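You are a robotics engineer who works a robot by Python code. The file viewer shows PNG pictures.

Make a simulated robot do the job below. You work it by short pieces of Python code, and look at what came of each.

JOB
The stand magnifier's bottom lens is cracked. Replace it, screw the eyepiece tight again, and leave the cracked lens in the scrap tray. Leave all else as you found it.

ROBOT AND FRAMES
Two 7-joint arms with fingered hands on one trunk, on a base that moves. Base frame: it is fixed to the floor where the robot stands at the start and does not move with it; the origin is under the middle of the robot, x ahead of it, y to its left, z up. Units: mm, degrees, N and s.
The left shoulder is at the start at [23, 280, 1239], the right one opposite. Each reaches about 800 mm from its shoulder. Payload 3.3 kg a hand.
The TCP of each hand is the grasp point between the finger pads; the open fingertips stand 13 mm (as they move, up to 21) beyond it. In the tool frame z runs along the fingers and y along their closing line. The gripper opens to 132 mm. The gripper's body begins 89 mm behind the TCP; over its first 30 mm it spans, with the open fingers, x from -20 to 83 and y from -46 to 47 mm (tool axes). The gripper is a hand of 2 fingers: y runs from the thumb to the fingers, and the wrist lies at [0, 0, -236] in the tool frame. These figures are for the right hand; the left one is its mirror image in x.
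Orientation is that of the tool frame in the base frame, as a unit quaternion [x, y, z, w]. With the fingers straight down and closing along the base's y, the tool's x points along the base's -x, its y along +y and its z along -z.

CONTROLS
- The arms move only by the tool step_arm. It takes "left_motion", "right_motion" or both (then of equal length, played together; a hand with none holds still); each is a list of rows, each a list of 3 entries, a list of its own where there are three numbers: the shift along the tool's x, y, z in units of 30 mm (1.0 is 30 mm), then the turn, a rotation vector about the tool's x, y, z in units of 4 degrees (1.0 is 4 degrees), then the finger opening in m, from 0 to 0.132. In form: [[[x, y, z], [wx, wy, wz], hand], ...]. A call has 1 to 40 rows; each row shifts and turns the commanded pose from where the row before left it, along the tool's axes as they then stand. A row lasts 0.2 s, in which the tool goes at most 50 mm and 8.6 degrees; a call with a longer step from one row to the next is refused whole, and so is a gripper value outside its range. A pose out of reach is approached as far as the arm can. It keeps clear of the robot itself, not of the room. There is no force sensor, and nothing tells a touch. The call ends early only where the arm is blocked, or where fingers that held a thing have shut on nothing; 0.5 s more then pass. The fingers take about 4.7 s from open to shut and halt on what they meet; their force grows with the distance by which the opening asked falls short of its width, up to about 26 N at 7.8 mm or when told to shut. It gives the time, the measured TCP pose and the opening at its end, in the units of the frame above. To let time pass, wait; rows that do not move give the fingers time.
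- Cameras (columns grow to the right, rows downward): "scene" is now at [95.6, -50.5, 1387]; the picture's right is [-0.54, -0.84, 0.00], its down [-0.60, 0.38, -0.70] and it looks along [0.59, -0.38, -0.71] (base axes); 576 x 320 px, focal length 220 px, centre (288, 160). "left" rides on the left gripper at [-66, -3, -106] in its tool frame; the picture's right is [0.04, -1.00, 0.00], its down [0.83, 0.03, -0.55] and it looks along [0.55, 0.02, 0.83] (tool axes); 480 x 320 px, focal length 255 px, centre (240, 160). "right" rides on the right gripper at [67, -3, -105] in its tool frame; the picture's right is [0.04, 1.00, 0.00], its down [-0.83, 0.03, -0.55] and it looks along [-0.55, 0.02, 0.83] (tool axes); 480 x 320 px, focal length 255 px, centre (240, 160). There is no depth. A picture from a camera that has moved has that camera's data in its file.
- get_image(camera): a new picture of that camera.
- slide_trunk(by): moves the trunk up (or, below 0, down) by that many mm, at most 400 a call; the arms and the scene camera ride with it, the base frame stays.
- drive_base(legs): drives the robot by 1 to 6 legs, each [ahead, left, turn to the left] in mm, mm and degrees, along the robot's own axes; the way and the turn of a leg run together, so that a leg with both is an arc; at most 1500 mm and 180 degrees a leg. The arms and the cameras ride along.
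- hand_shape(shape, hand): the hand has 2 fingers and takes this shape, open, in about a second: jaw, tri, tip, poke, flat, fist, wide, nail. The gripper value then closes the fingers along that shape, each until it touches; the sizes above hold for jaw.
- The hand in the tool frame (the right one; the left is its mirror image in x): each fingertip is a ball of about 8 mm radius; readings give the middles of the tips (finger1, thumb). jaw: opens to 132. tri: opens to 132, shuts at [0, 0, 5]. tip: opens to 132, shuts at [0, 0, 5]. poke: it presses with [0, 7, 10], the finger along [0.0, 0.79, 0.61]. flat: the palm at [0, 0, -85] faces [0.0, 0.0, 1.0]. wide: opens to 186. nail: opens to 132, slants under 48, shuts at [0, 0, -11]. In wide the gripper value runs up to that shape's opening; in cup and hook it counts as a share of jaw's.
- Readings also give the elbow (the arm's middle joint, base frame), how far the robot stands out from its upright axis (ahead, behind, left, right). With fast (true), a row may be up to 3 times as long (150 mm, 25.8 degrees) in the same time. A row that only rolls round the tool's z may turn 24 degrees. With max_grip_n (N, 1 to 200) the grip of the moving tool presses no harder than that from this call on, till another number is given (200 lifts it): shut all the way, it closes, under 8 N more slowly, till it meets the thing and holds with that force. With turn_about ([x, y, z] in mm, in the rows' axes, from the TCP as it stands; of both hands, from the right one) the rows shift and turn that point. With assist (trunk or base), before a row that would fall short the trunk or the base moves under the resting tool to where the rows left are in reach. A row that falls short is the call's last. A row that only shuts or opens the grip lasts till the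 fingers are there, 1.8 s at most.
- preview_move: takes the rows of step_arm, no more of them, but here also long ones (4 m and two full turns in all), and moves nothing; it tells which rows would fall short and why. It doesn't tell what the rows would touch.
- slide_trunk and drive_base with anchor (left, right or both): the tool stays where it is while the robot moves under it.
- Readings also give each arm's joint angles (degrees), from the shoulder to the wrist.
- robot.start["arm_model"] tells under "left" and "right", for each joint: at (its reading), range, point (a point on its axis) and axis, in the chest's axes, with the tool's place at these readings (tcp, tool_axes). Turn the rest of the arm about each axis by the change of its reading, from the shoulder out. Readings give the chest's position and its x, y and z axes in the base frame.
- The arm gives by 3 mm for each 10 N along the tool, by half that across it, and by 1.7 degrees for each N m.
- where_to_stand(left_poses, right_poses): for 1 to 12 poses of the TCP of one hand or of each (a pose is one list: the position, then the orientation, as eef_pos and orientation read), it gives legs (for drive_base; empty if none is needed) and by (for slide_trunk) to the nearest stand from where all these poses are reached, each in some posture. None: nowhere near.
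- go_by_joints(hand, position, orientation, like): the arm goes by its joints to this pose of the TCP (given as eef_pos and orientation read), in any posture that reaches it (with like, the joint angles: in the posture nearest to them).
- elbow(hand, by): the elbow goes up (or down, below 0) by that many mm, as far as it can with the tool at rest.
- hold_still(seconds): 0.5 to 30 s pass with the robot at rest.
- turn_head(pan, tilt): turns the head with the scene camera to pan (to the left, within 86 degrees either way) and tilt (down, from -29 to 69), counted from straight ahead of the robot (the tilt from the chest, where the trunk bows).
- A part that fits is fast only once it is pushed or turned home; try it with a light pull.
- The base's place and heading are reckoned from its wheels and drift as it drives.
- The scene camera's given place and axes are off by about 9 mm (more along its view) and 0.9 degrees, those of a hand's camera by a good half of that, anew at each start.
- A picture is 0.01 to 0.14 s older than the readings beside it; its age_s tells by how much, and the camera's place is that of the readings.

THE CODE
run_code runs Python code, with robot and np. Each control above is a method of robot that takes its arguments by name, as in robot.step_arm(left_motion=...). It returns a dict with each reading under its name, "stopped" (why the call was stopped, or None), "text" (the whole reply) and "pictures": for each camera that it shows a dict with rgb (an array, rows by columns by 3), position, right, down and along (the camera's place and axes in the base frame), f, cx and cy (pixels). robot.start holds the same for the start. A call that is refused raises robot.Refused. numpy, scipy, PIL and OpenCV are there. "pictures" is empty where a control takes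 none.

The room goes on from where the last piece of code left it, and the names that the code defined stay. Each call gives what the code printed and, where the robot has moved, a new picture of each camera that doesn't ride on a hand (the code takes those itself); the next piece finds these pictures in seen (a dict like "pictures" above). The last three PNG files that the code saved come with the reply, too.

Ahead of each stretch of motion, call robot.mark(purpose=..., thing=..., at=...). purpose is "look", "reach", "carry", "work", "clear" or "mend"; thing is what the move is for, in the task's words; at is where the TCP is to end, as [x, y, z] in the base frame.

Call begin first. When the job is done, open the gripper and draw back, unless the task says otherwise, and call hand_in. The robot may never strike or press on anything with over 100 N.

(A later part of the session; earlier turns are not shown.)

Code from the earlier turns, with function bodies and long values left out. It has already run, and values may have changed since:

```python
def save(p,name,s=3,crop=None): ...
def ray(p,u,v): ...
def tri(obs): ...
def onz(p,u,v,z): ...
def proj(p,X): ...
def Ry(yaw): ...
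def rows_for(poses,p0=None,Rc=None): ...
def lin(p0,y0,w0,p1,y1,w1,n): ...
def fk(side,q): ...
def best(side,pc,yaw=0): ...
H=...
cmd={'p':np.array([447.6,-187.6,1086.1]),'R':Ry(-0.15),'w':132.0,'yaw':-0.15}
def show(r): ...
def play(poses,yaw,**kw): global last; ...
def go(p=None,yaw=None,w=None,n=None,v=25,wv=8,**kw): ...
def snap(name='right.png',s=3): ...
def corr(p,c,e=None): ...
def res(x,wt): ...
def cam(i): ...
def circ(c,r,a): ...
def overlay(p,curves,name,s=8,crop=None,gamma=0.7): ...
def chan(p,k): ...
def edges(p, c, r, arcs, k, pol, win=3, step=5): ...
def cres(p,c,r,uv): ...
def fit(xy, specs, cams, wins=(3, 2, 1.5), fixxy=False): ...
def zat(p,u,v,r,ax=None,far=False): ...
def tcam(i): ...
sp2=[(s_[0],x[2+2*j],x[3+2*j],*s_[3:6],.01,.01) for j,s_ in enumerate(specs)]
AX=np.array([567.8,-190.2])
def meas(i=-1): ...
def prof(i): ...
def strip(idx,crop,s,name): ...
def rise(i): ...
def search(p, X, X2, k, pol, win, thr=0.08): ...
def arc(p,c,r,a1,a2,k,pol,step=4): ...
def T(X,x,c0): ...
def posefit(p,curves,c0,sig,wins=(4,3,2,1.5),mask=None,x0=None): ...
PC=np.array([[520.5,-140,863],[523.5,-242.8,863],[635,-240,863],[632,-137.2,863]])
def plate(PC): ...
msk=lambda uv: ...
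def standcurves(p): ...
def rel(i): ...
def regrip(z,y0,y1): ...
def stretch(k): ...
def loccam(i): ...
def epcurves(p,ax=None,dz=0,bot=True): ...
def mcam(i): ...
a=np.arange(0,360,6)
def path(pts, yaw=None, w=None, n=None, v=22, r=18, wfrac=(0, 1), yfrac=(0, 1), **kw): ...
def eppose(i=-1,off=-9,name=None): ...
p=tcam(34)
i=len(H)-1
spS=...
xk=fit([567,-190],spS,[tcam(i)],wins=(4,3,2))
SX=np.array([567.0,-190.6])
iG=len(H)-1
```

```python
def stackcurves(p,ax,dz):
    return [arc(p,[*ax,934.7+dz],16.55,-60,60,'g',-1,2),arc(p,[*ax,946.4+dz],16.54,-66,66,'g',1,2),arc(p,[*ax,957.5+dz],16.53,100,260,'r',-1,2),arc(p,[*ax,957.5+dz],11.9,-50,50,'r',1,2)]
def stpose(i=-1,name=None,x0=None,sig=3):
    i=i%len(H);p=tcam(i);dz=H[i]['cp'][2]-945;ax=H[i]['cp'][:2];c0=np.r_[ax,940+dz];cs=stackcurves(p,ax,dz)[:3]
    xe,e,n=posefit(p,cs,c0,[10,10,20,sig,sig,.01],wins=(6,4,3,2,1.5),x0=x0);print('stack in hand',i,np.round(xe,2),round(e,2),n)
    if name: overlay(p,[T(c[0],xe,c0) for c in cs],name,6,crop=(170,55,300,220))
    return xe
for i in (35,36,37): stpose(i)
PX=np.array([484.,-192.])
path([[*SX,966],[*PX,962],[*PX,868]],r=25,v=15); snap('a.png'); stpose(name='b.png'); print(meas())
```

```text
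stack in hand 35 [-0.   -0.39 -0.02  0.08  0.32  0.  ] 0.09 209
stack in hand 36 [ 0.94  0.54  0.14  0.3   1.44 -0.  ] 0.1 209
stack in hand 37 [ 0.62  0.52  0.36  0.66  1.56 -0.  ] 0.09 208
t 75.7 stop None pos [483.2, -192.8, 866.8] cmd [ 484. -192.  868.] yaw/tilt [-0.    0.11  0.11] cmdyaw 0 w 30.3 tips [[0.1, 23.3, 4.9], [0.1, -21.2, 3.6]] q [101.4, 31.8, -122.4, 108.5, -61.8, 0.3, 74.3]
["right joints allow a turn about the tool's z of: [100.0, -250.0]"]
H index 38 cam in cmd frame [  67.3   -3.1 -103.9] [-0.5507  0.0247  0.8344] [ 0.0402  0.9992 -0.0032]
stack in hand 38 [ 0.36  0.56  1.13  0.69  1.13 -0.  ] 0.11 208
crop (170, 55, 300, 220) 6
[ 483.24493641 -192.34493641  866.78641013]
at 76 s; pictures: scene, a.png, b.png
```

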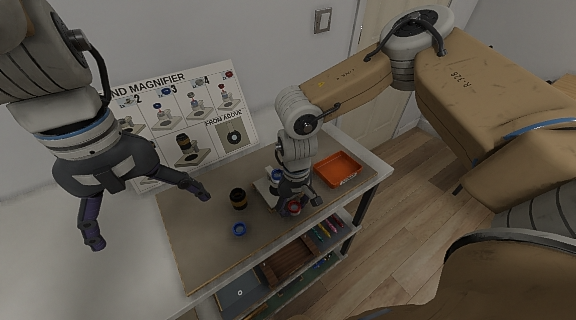

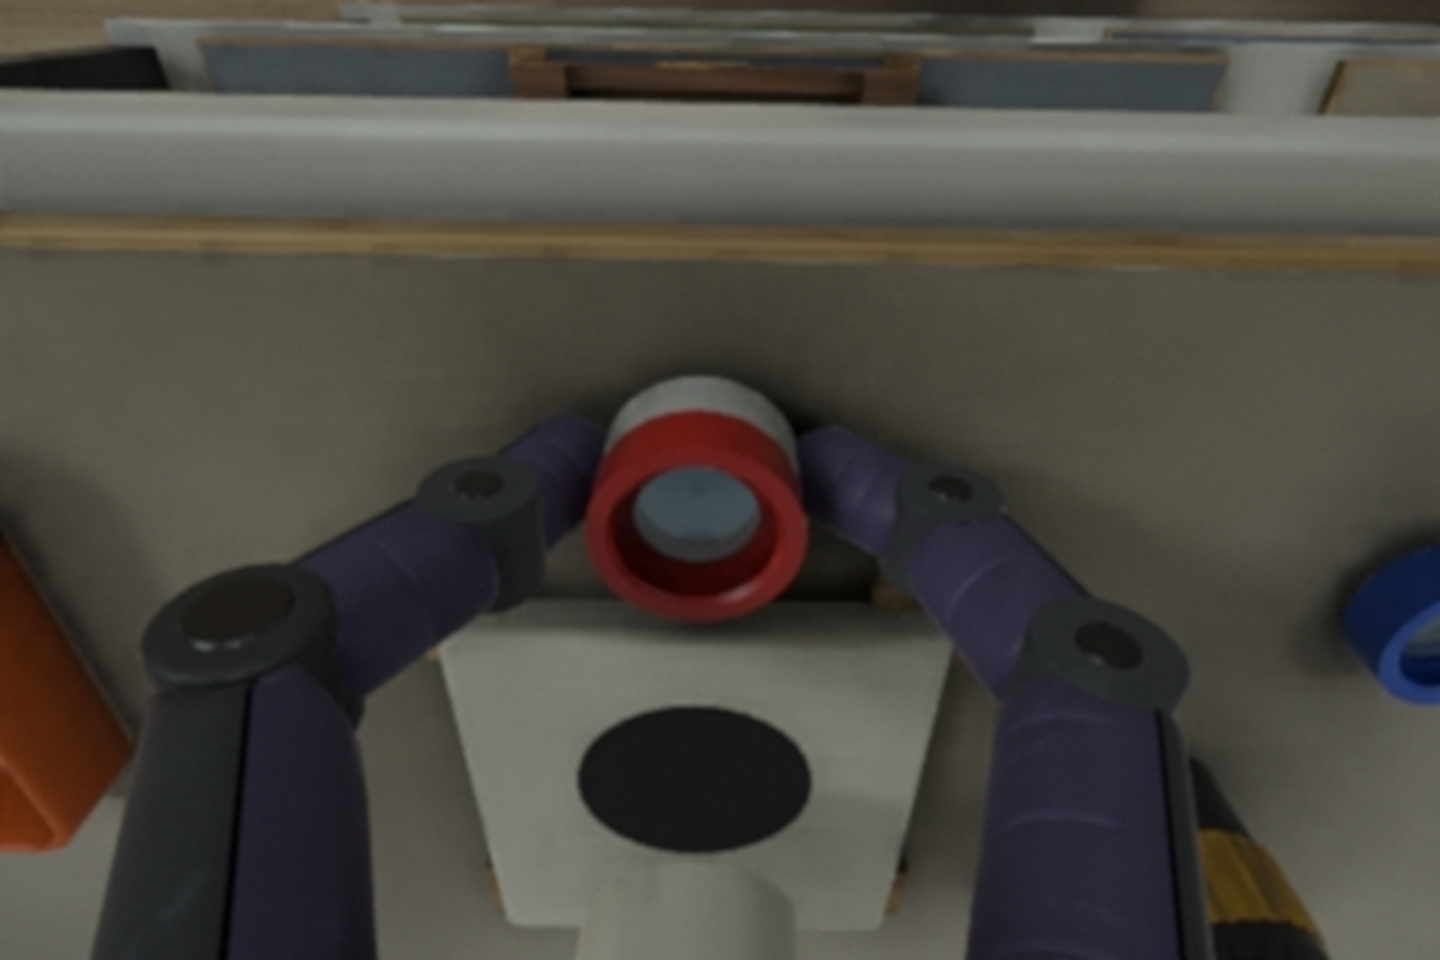

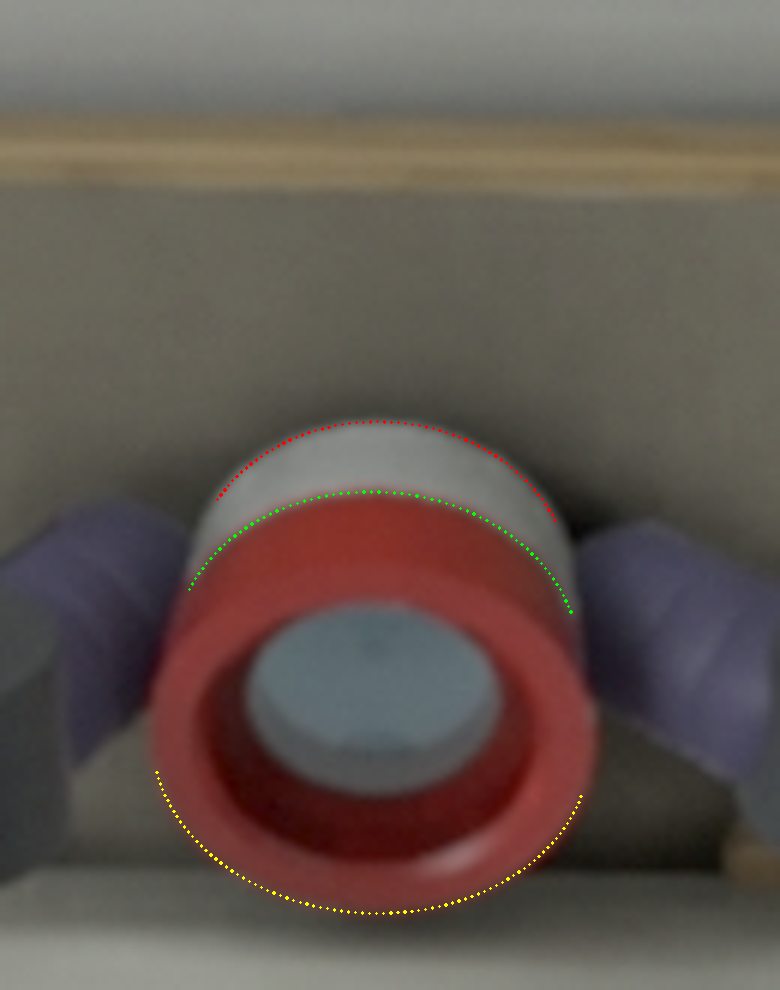

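```python
spP=[('spot',865,26.4,[(-140,140)],'g',1,10,.001)]
def spotz(i=-1): 
    x=fit([567.2,-190.2],spP,[tcam(i%len(H))],wins=(4,3,2));return x[2]
z0=spotz(); s0=stpose()[2]
for z in (863.5,861.8,860.2):
    go([*PX,z],n=2 if z>863 else 1); snap('a.png'); s1=stpose()[2]; z1=spotz(); print(meas(),z1-z0,s1-s0)
    if (z1-z0)+(s1-s0)>0.9: break
```

```text
xy [ 565.81 -190.07] rms px 0.18 [('spot', 866.4, 26.4, 57)]
stack in hand 38 [ 0.36  0.56  1.13  0.69  1.13 -0.  ] 0.11 208
t 76.2 stop None pos [482.7, -192.9, 865.7] cmd [ 484.  -192.   863.5] yaw/tilt [-0.11 -0.    0.11] cmdyaw 0 w 30.3 tips [[0.1, 23.3, 4.9], [0.1, -21.2, 3.6]] q [101.1, 31.8, -122.5, 108.3, -61.6, -0.1, 74.1]
["right joints allow a turn about the tool's z of: [100.0, -250.0]"]
H index 39 cam in cmd frame [  66.8   -3.6 -107.6] [-0.5524  0.0232  0.8332] [ 0.0385  0.9992 -0.0024]
stack in hand 39 [ 0.38  0.55  1.41  0.44  0.14 -0.  ] 0.1 208
xy [ 565.55 -189.77] rms px 0.17 [('spot', 863.2, 26.4, 57)]
[ 483.35303819 -192.71180608  865.90303819] -3.208529680750871 0.2740569490036624
t 76.7 stop None pos [482.8, -192.8, 865.6] cmd [ 484.  -192.   861.8] yaw/tilt [ 0.    0.11 -0.  ] cmdyaw 0 w 30.6 tips [[0.1, 23.3, 4.9], [0.1, -21.2, 3.6]] q [101.0, 31.6, -122.5, 107.9, -61.7, 0.2, 73.9]
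["right joints allow a turn about the tool's z of: [100.0, -250.0]"]
H index 40 cam in cmd frame [  66.5   -3.3 -109.3] [-0.551   0.0221  0.8342] [ 0.0389  0.9993 -0.0008]
stack in hand 40 [ 0.36  0.48  1.51  0.63  0.03 -0.  ] 0.1 208
xy [ 565.46 -189.96] rms px 0.2 [('spot', 861.7, 26.4, 57)]
[ 483.44493331 -192.55        865.78330507] -4.709826057149371 0.37751161345906814
t 77.0 stop None pos [482.8, -192.9, 865.5] cmd [ 484.  -192.   860.2] yaw/tilt [ 0.    0.11 -0.  ] cmdyaw 0 w 30.8 tips [[0.2, 23.0, 3.5], [0.1, -21.2, 3.6]] q [101.0, 31.6, -122.5, 107.8, -61.7, 0.1, 73.8]
["right joints allow a turn about the tool's z of: [100.0, -250.0]"]
H index 41 cam in cmd frame [  66.6   -3.4 -110.8] [-0.5513  0.0221  0.834 ] [ 0.0391  0.9993 -0.0006]
stack in hand 41 [ 0.38  0.51  1.56  0.44  0.07 -0.  ] 0.1 209
xy [ 565.81 -190.06] rms px 1.2 [('spot', 865.6, 26.4, 16)]
[ 483.39493331 -192.65        865.68330507] -0.8235725807070366 0.42350019923790283
at 77 s; pictures: scene, a.png
```

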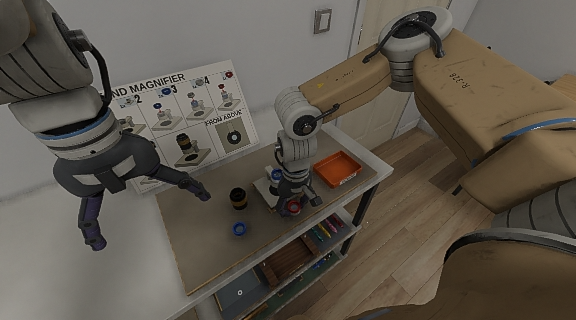

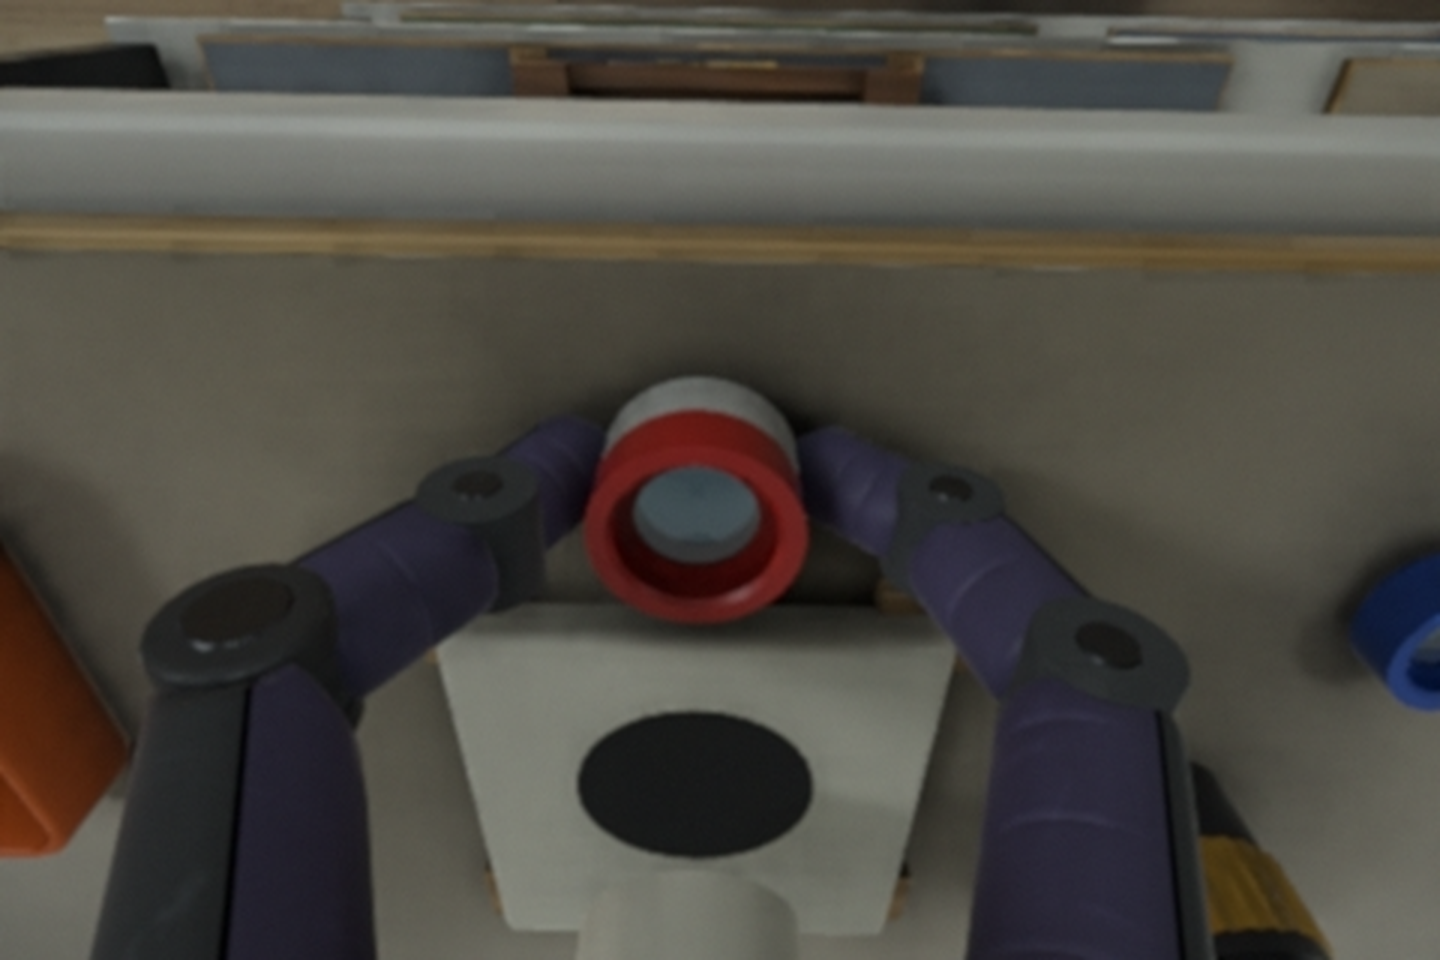

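```python
robot.mark(purpose='clear',thing='spacer with the top lens on it',at=[*PX,900])
p1=np.array([*PX,866.3])
play(lin(cmd['p'],0,0,p1,0,0,2)+[(p1,Ry(0),47)],0); snap('c.png'); iP=len(H)-1; stpose()
robot.mark(purpose='reach',thing='cracked bottom lens',at=[*SX,934.5])
path([[*PX,960],[*SX,960]],r=40,v=22); snap('a.png'); save(H[-1]['pic'],'b.png',10,(190,55,280,165))
```

```text
t 78.7 stop None pos [483.0, -192.4, 865.6] cmd [ 484.  -192.   866.3] yaw/tilt [-0.    0.11  0.11] cmdyaw 0 w 47.2 tips [[-0.3, 30.5, 4.0], [0.5, -30.9, 3.8]] q [101.0, 31.7, -122.3, 108.2, -61.7, 0.1, 74.0]
["right joints allow a turn about the tool's z of: [100.0, -250.0]"]
H index 42 cam in cmd frame [  67.2   -2.8 -105.1] [-0.5493  0.0237  0.8354] [ 0.0402  0.9992 -0.0018]
stack in hand 42 [ 0.86  0.13  1.07  0.19 -0.42  0.  ] 0.1 209
t 80.7 stop None pos [566.8, -192.6, 958.4] cmd [ 567.  -190.6  960. ] yaw/tilt [-0.    0.23  0.23] cmdyaw 0 w 47.2 tips [[0.3, 31.5, 6.2], [-0.1, -32.0, 4.0]] q [112.2, 24.1, -122.5, 87.1, -67.5, 20.7, 61.5]
["right joints allow a turn about the tool's z of: [110.0, -240.0]"]
H index 43 cam in cmd frame [  65.5   -4.8 -103.8] [-0.5472  0.0251  0.8367] [ 0.0412  0.9992 -0.003 ]
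at 81 s; pictures: scene, c.png, a.png, b.png
```

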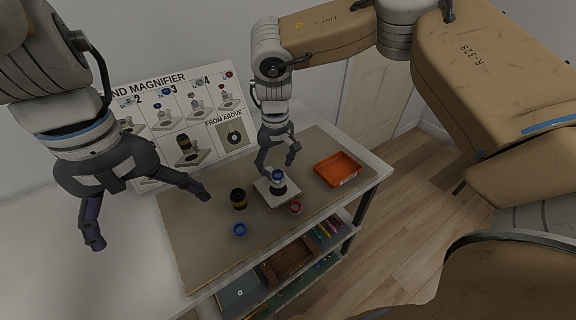

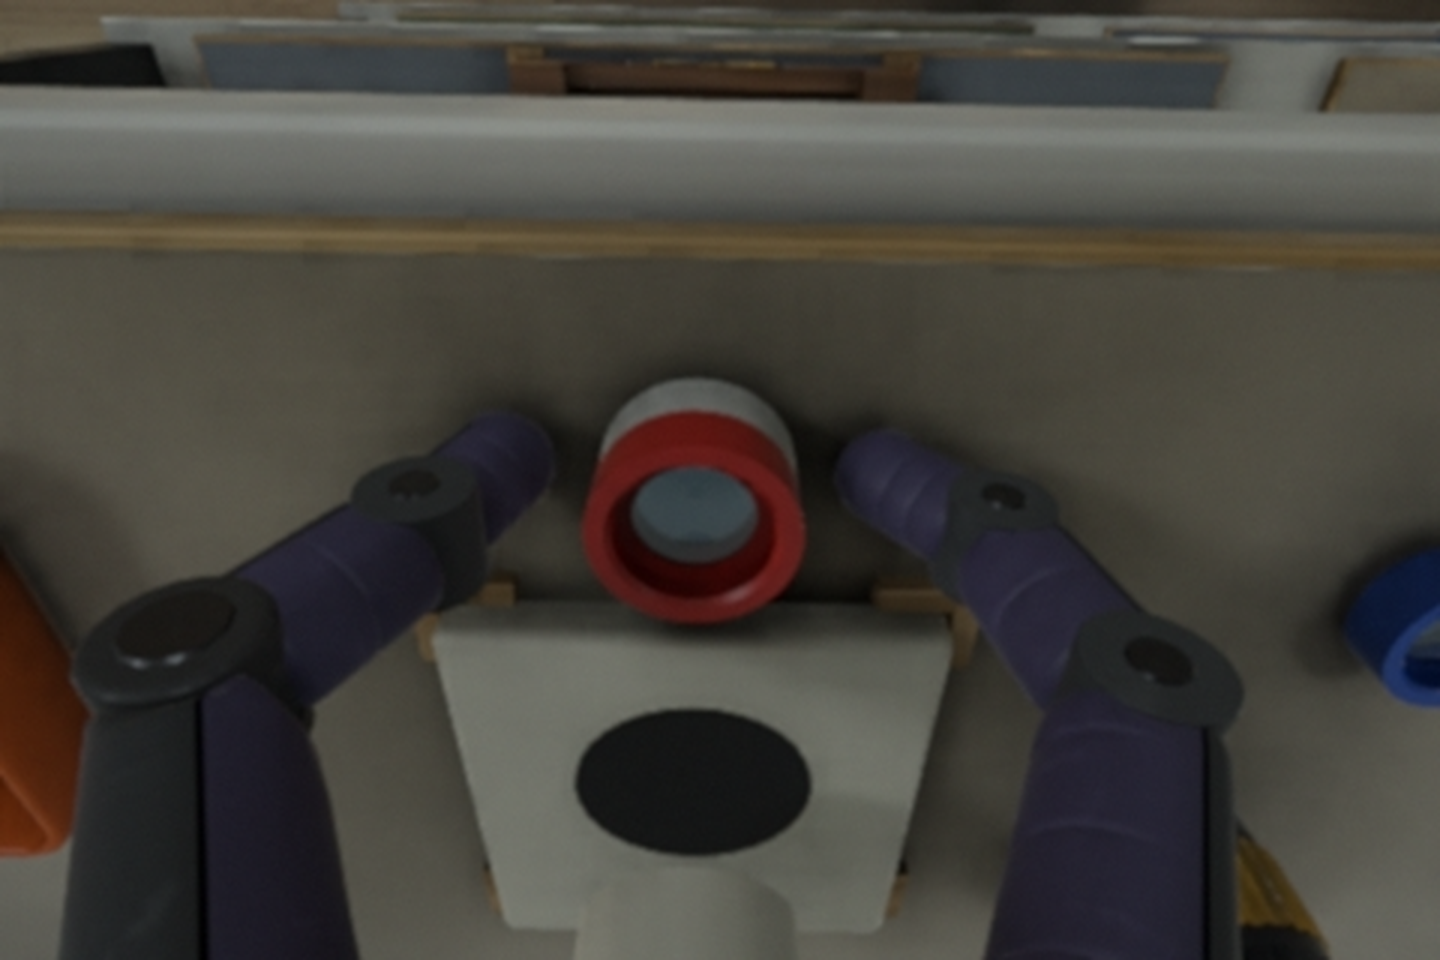

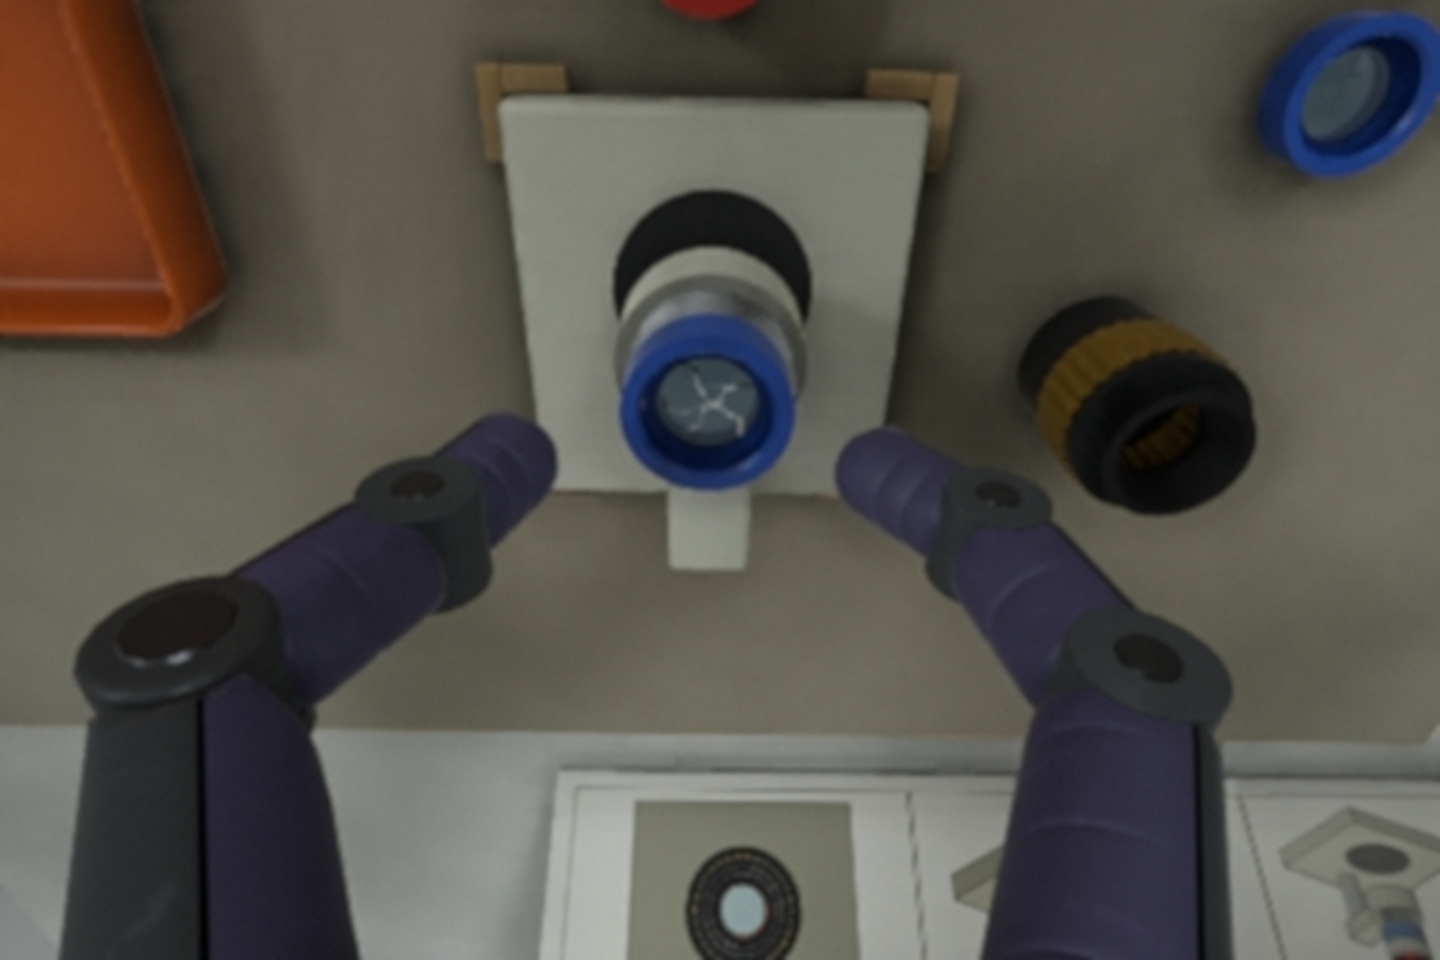

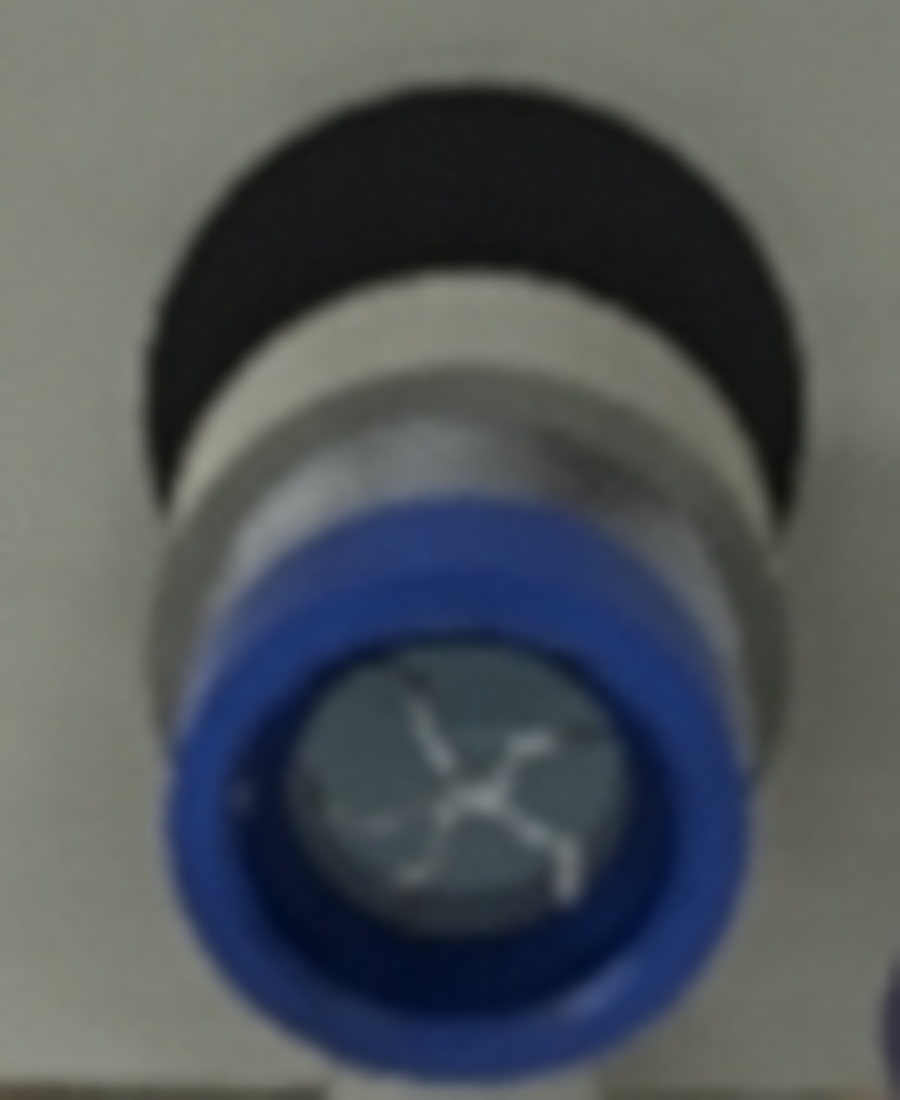

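```python
def lenscurves(p,ax,ztop):
    return [arc(p,[*ax,ztop-11.3],16.55,-66,66,'b',-1,2),arc(p,[*ax,ztop],16.55,100,260,'b',-1,2)]
def lenspose(i=-1,ax=None,ztop=None,name=None,sig=.5,wins=(8,6,4,3,2,1.5)):
    i=i%len(H);p=tcam(i);ax=H[i]['cp'][:2] if ax is None else ax;ztop=H[i]['cp'][2] if ztop is None else ztop
    c0=np.r_[ax,ztop];cs=lenscurves(p,ax,ztop)
    xe,e,n=posefit(p,cs,c0,[10,10,20,sig,sig,.01],wins=wins);print('lens top',i,np.round(c0+xe[:3],2),'rel tcp',np.round(c0+xe[:3]-H[i]['cp'],2),'tilt',np.round(xe[3:5],2),round(e,2),n)
    if name: overlay(p,[T(c[0],xe,c0) for c in cs],name,8)
    return c0+xe[:3]
def holdpose(i=-1,name=None):
    i=i%len(H);p=tcam(i);c0=np.r_[AX,925]
    cs=plate(PC)+[arc(p,[*AX,864.1],26.6,-84,84,'g',1),arc(p,[*AX,892.8],21.14,-56,56,'g',-1),arc(p,[*AX,912.9],20.92,-56,56,'g',1)]
    xs,e,n=posefit(p,cs[4:],c0,[10,10,3,.1,.1,3],mask=msk);print('holder',i,np.round(c0+xs[:3],2),'rel tcp',np.round(c0+xs[:3]-H[i]['cp'],2),np.round(xs[3:],2),round(e,2),n)
    return c0+xs[:3]
L1=lenspose(43,SX,934.7); holdpose(43); holdpose(35); holdpose(36)
go([567.0,-189.8,934.6],n=3); snap('a.png'); L1=lenspose(name='b.png'); holdpose(); print(meas())
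```

```text
lens top 43 [ 566.68 -189.08  936.26] rel tcp [ -0.32   1.52 -23.74] tilt [0.15 0.07] 0.1 146
holder 43 [ 567.21 -188.84  925.41] rel tcp [  0.21   1.76 -34.59] [-0.1  -0.16 -0.02] 0.1 101
holder 35 [ 567.79 -189.97  925.13] rel tcp [  0.79   0.03 -19.87] [-0.14  0.04 -0.2 ] 0.1 101
holder 36 [ 567.82 -189.37  925.32] rel tcp [  0.82   1.23 -19.98] [-0.13  0.04 -0.26] 0.09 101
t 81.7 stop None pos [567.0, -191.5, 934.9] cmd [ 567.  -189.8  934.6] yaw/tilt [-0.    0.11  0.11] cmdyaw 0 w 47.2 tips [[0.3, 31.5, 6.2], [-0.1, -32.0, 4.0]] q [109.0, 23.9, -122.7, 86.7, -65.7, 17.8, 61.9]
["right joints allow a turn about the tool's z of: [120.0, -240.0]"]
H index 44 cam in cmd frame [  65.7   -4.9 -104.5] [-0.5503  0.0239  0.8346] [ 0.0404  0.9992 -0.0019]
lens top 44 [ 566.8  -189.07  934.99] rel tcp [-0.2   0.73  0.39] tilt [-0.99  0.08] 0.1 148
crop (185, 107, 280, 203) 8
holder 44 [ 567.34 -188.94  924.22] rel tcp [  0.34   0.86 -10.38] [-0.07 -0.04 -0.1 ] 0.1 101
[ 567.44493641 -191.49493641  934.43641013]
at 82 s; pictures: scene, a.png, b.png
```

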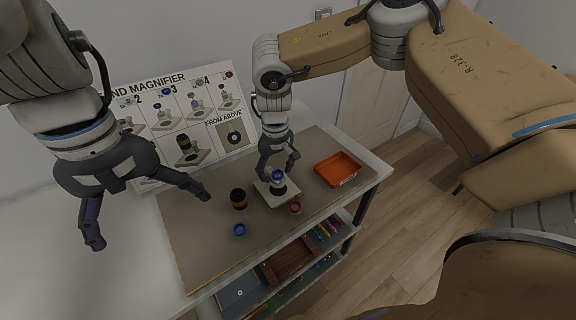

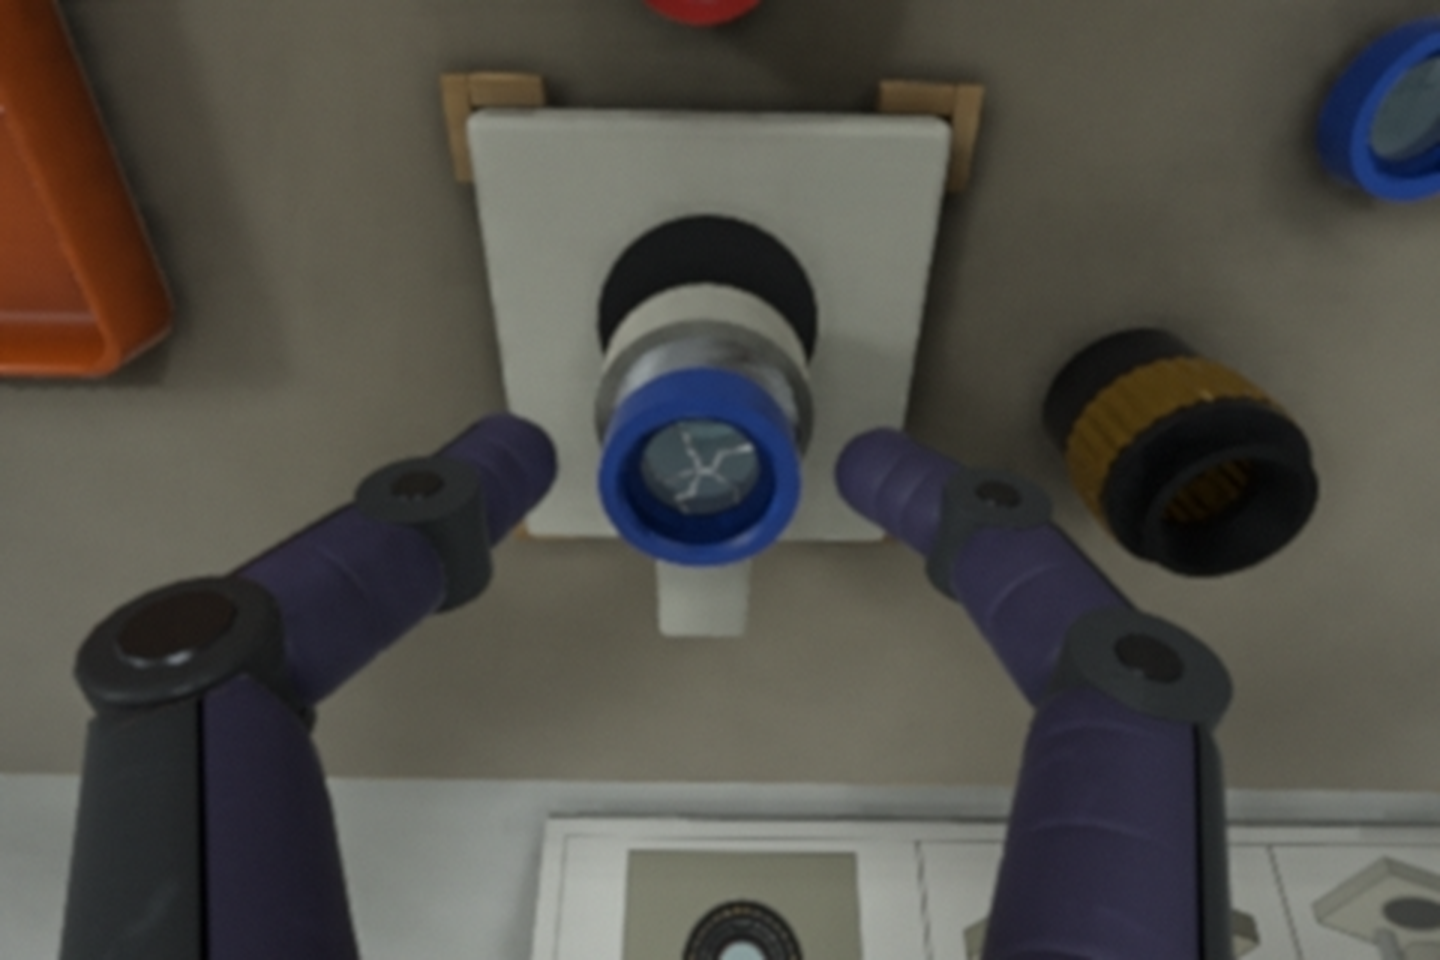

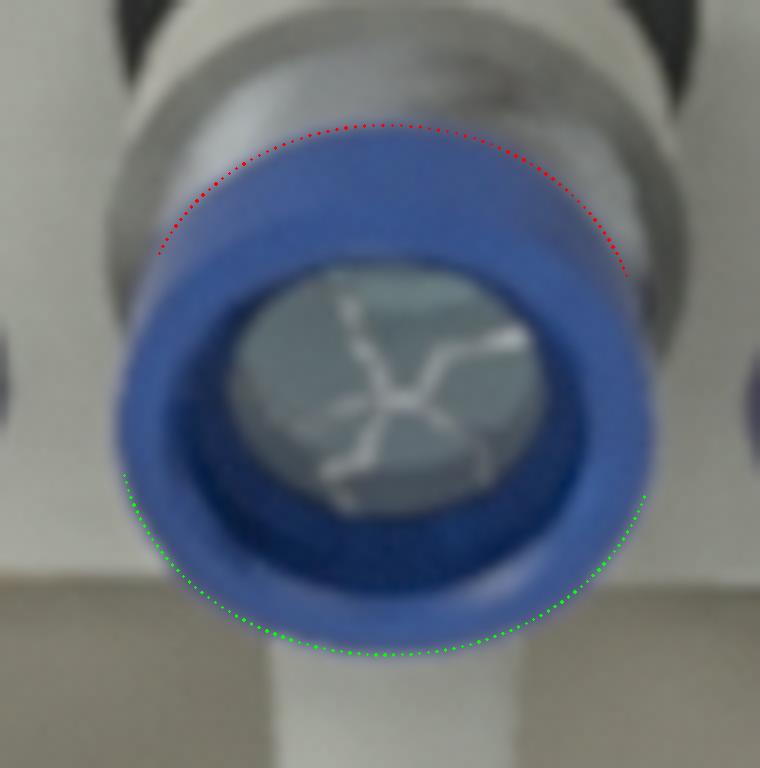

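```python
go([566.9,-189.7,934.6],None,0,n=1); snap('a.png'); iL=len(H)-1; lenspose(); holdpose()
robot.mark(purpose='carry',thing='cracked lens',at=[534,-390,870])
go([566.9,-189.7,946],n=4); snap('a.png'); lenspose(); holdpose()
strip([44,iL,len(H)-1],(185,55,280,215),6,'b.png')
```

```text
t 83.2 stop None pos [567.5, -191.3, 934.9] cmd [ 566.9 -189.7  934.6] yaw/tilt [-0.    0.11  0.11] cmdyaw 0 w 30.7 tips [[0.3, 22.0, 5.0], [-1.4, -21.2, 3.6]] q [109.0, 24.0, -122.7, 86.8, -65.7, 17.8, 62.0]
["right joints allow a turn about the tool's z of: [110.0, -240.0]"]
H index 45 cam in cmd frame [  66.    -5.  -105.6] [-0.55    0.0239  0.8348] [ 0.0399  0.9992 -0.0023]
lens top 45 [ 567.71 -189.26  935.61] rel tcp [0.81 0.44 1.01] tilt [-1.26  1.88] 0.17 148
holder 45 [ 567.82 -189.3   924.1 ] rel tcp [  0.92   0.4  -10.5 ] [-0.13 -0.04 -0.17] 0.11 101
t 84.4 stop None pos [565.9, -190.5, 944.3] cmd [ 566.9 -189.7  946. ] yaw/tilt [-0.    0.11  0.11] cmdyaw 0 w 29.5 tips [[0.0, 23.6, 4.4], [0.2, -22.9, 4.5]] q [110.3, 24.3, -122.1, 87.7, -66.8, 18.6, 62.2]
["right joints allow a turn about the tool's z of: [110.0, -240.0]"]
H index 46 cam in cmd frame [  67.9   -4.1 -104.7] [-0.5496  0.0235  0.835 ] [ 0.0396  0.9992 -0.0021]
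lens top 46 [ 567.08 -189.62  947.21] rel tcp [0.18 0.08 1.21] tilt [0.28 2.56] 0.1 148
holder 46 [ 569.17 -189.61  924.86] rel tcp [  2.27   0.09 -21.14] [-0.15 -0.04  0.28] 0.1 101
at 84 s; pictures: scene, a.png, b.png
```

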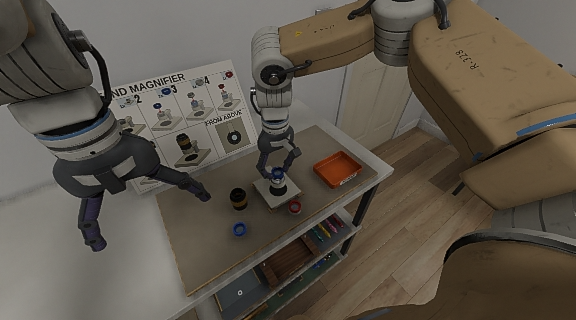

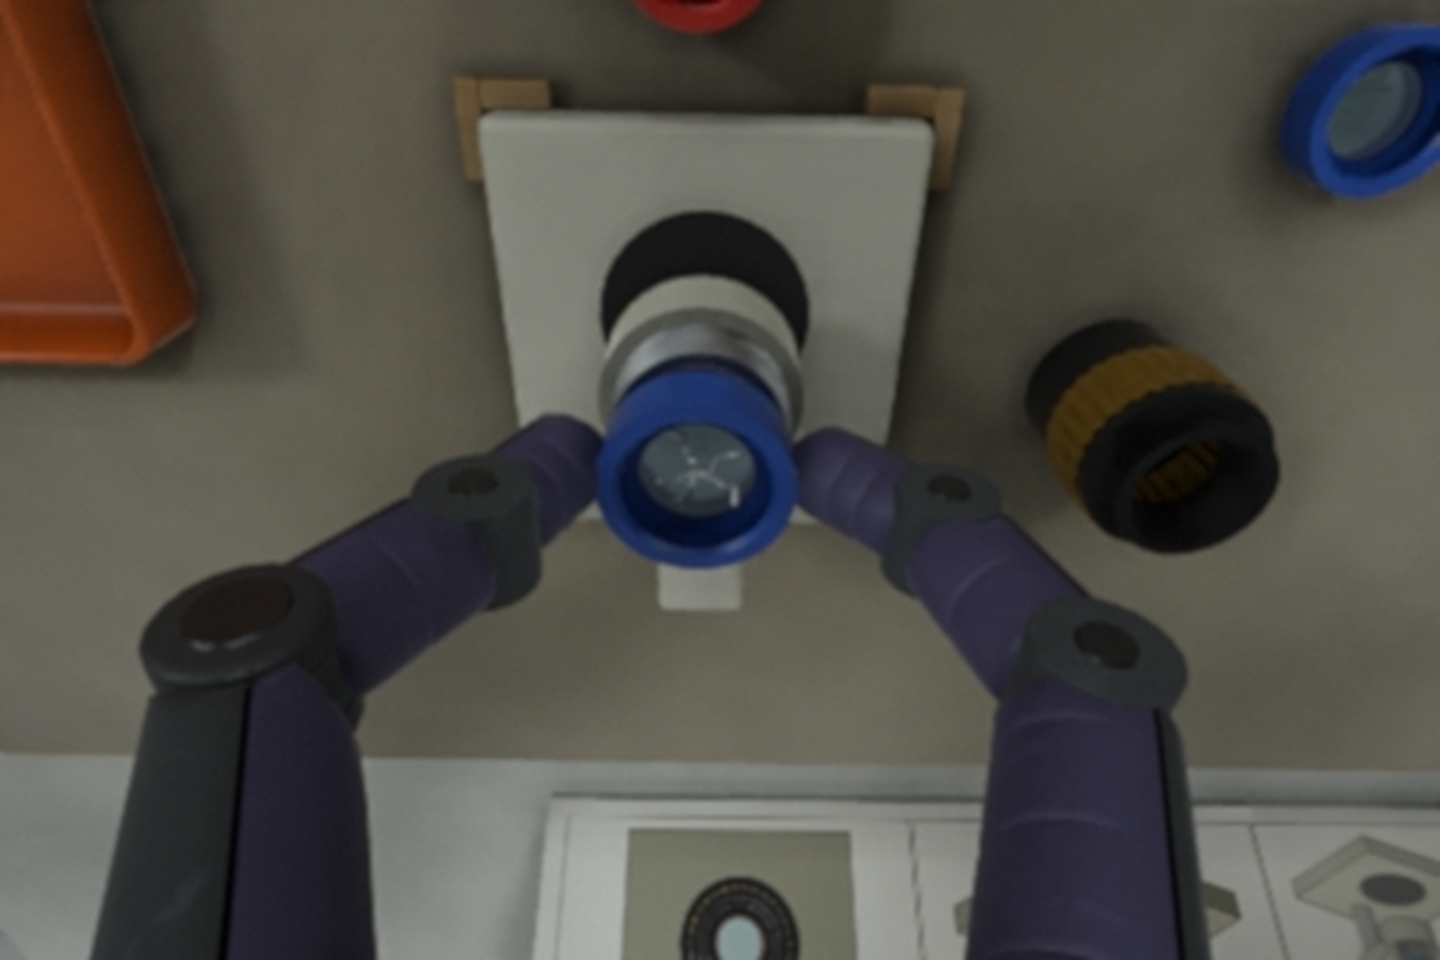

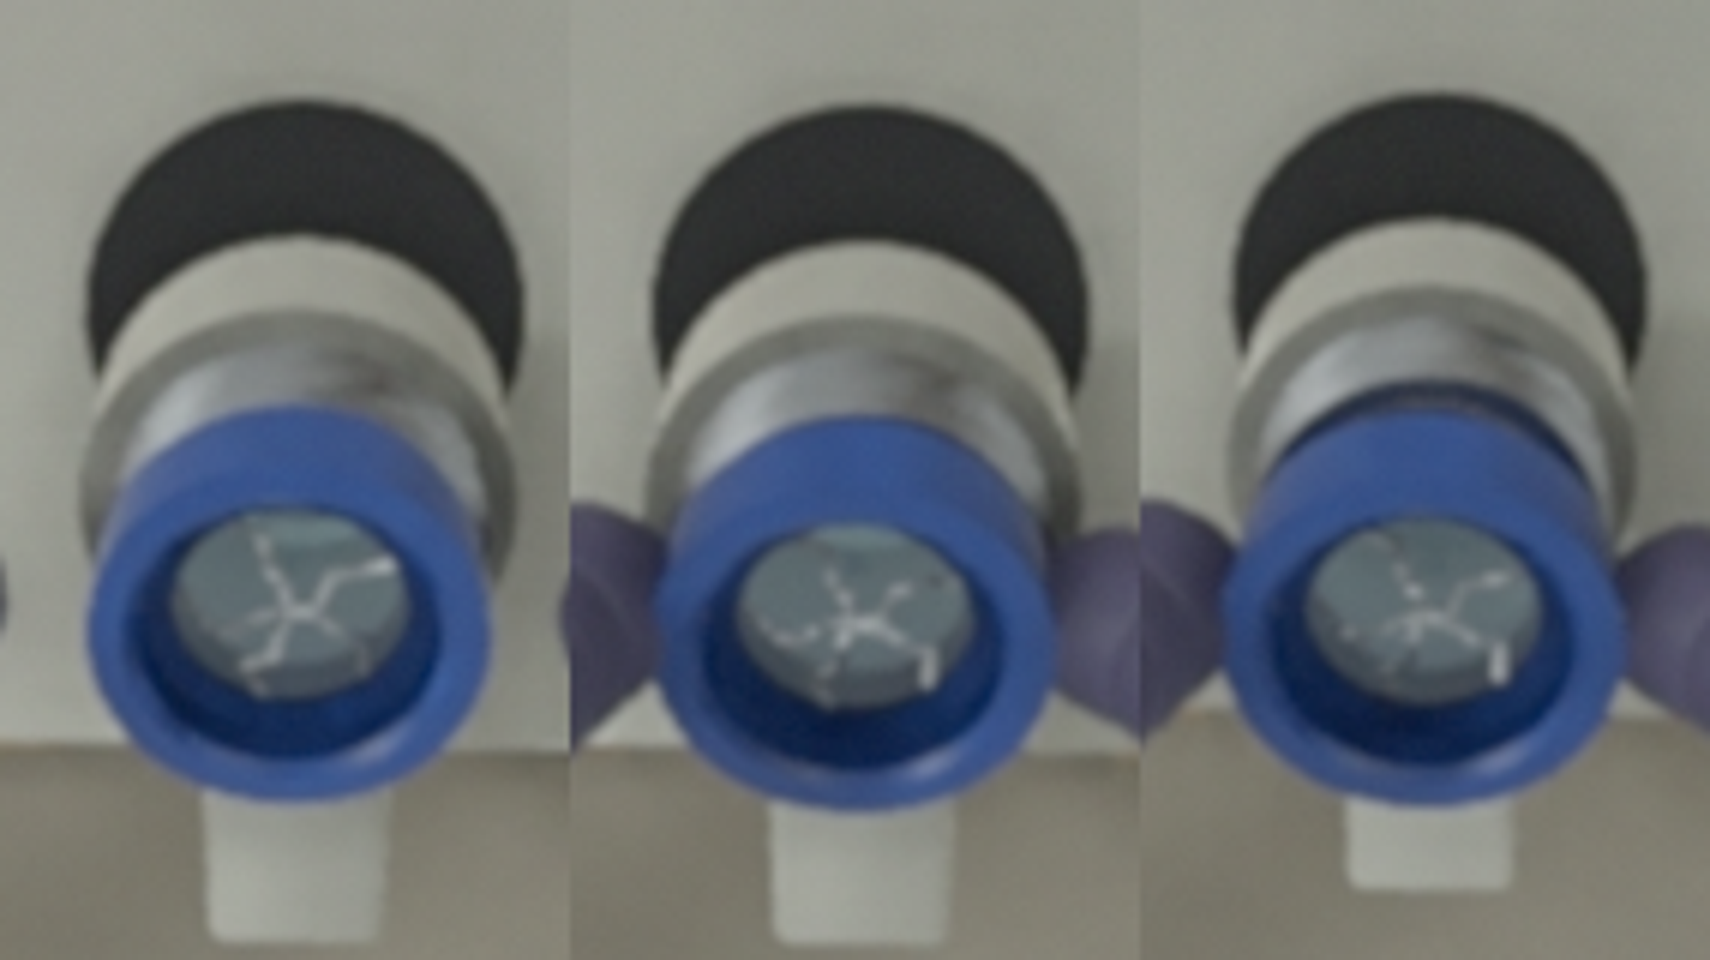

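```python
TX=np.array([534.,-389.])
path([[566,-192,961],[*TX,935],[*TX,871]],r=35,v=22); snap('a.png'); lenspose(); print(meas())
```

```text
t 87.2 stop None pos [534.8, -390.9, 871.3] cmd [ 534. -389.  871.] yaw/tilt [-0.    0.11  0.11] cmdyaw 0 w 29.5 tips [[0.0, 23.6, 4.4], [0.2, -22.9, 4.5]] q [100.7, 50.8, -123.7, 80.0, -65.2, 10.4, 29.7]
["right joints allow a turn about the tool's z of: [150.0, -210.0]"]
H index 47 cam in cmd frame [  64.8   -4.9 -105.9] [-0.5498  0.0246  0.8349] [ 0.041   0.9992 -0.0025]
lens top 47 [ 533.42 -388.83  874.23] rel tcp [-0.58  0.17  3.23] tilt [-0.19  1.49] 0.1 144
[ 535.29493641 -390.79493641  871.53641013]
at 87 s; pictures: scene, a.png
```

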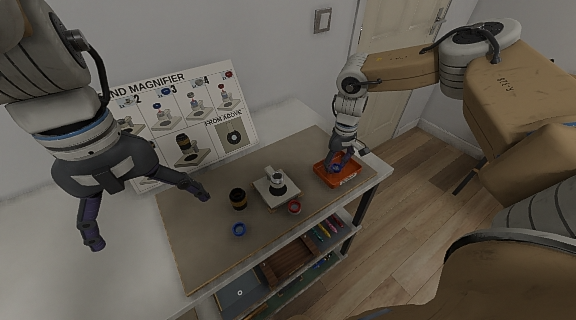

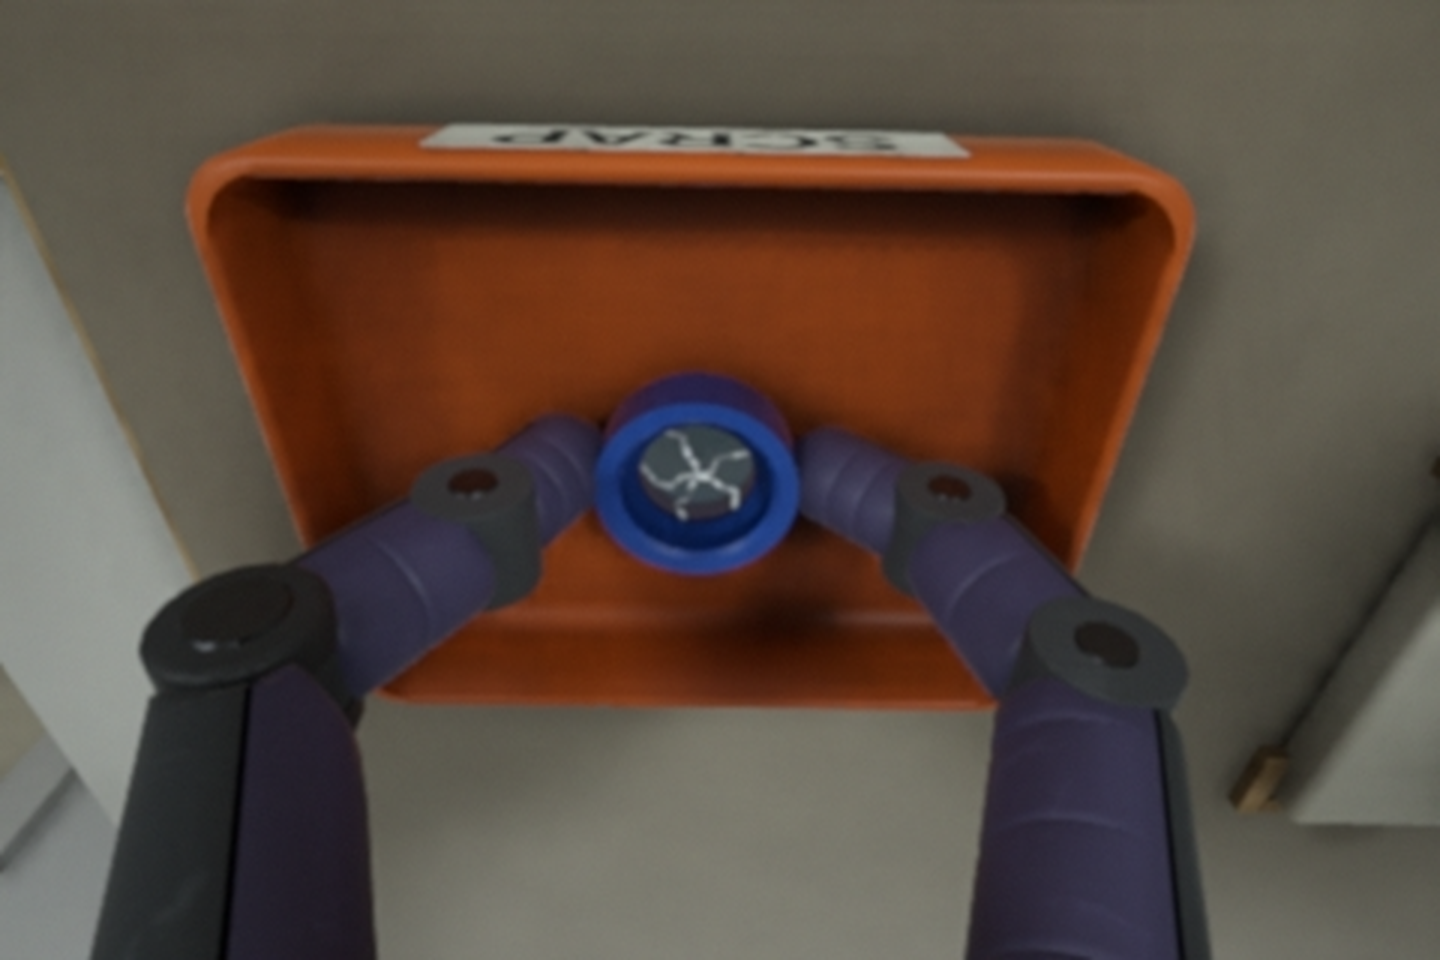

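```python
go([*TX,869.3],n=1); snap('c.png'); lenspose(); print(meas())
robot.mark(purpose='clear',thing='cracked lens',at=[*TX,900])
go([*TX,870],None,47,n=3); snap('c.png')
LX=np.array([514.,-41.])
robot.mark(purpose='reach',thing='spare lens',at=[*LX,867])
path([[*TX,945],[523,-190,955]],r=45,v=28); snap('a.png'); iE=len(H)-1
path([[*LX,945],[*LX,890]],r=45,v=25); snap('b.png'); lenspose(ax=LX,ztop=868)
```

```text
t 87.9 stop None pos [533.8, -391.0, 870.1] cmd [ 534.  -389.   869.3] yaw/tilt [0.   0.   0.11] cmdyaw 0 w 30.2 tips [[0.0, 23.6, 4.4], [0.4, -22.3, 4.0]] q [100.5, 50.9, -123.7, 80.2, -65.0, 10.2, 29.8]
["right joints allow a turn about the tool's z of: [150.0, -210.0]"]
H index 48 cam in cmd frame [  66.3   -4.  -105.7] [-0.551   0.0239  0.8341] [ 0.0419  0.9991 -0.0009]
lens top 48 [ 533.68 -388.84  873.18] rel tcp [-0.32  0.16  3.88] tilt [0.04 1.46] 0.09 144
[ 534.15      -390.3950031  870.053105 ]
t 89.4 stop None pos [533.5, -390.6, 870.0] cmd [ 534. -389.  870.] yaw/tilt [0.   0.   0.11] cmdyaw 0 w 51.6 tips [[-0.2, 33.1, 5.2], [0.8, -35.1, 5.0]] q [100.5, 50.9, -123.7, 80.2, -65.0, 10.2, 29.8]
["right joints allow a turn about the tool's z of: [150.0, -210.0]"]
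H index 49 cam in cmd frame [  66.5   -3.8 -104.9] [-0.551   0.0247  0.8341] [ 0.0421  0.9991 -0.0019]
t 90.1 stop stopped in row 2 (right hand): the held thing left the tool; the commanded pose is now the measured one pos [532.2, -388.5, 889.0] cmd [ 523. -190.  955.] yaw/tilt [ 0.11 -0.11  0.11] cmdyaw 0 w 49.8 tips [[-0.2, 33.5, 6.0], [0.1, -33.9, 5.5]] q [103.3, 51.8, -122.9, 81.9, -68.0, 10.7, 30.1]
["right joints allow a turn about the tool's z of: [150.0, -210.0]", 'stopped in row 2 (right hand): the held thing left the tool; the commanded pose is now the measured one']
H index 50 cam in cmd frame [  55.3 -201.8  -40.8] [-0.5509  0.0237  0.8343] [ 0.0402  0.9992 -0.0019]
t 93.1 stop stopped in row 8 (right hand): the arm was blocked; the commanded pose is now the measured one pos [529.2, -267.3, 885.4] cmd [514. -41. 890.] yaw/tilt [-0.47 -0.33 -2.64] cmdyaw 0 w 37.3 tips [[0.2, 15.7, 1.5], [-0.5, -27.4, 4.3]] q [99.8, 38.3, -116.4, 94.5, -70.8, 3.4, 55.8]
["right joints allow a turn about the tool's z of: [120.0, -230.0]", 'stopped in row 8 (right hand): the arm was blocked; the commanded pose is now the measured one']
H index 51 cam in cmd frame [  51.2 -226.2 -100.3] [-0.5572 -0.0203  0.8301] [0.0322 0.9985 0.0459]
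lens top 51 [514.54 -46.81 865.93] rel tcp [  0.54  -5.81 -24.07] tilt [-0.    0.04] 0.2 26
at 93 s; pictures: scene, c.png, a.png, b.png
```

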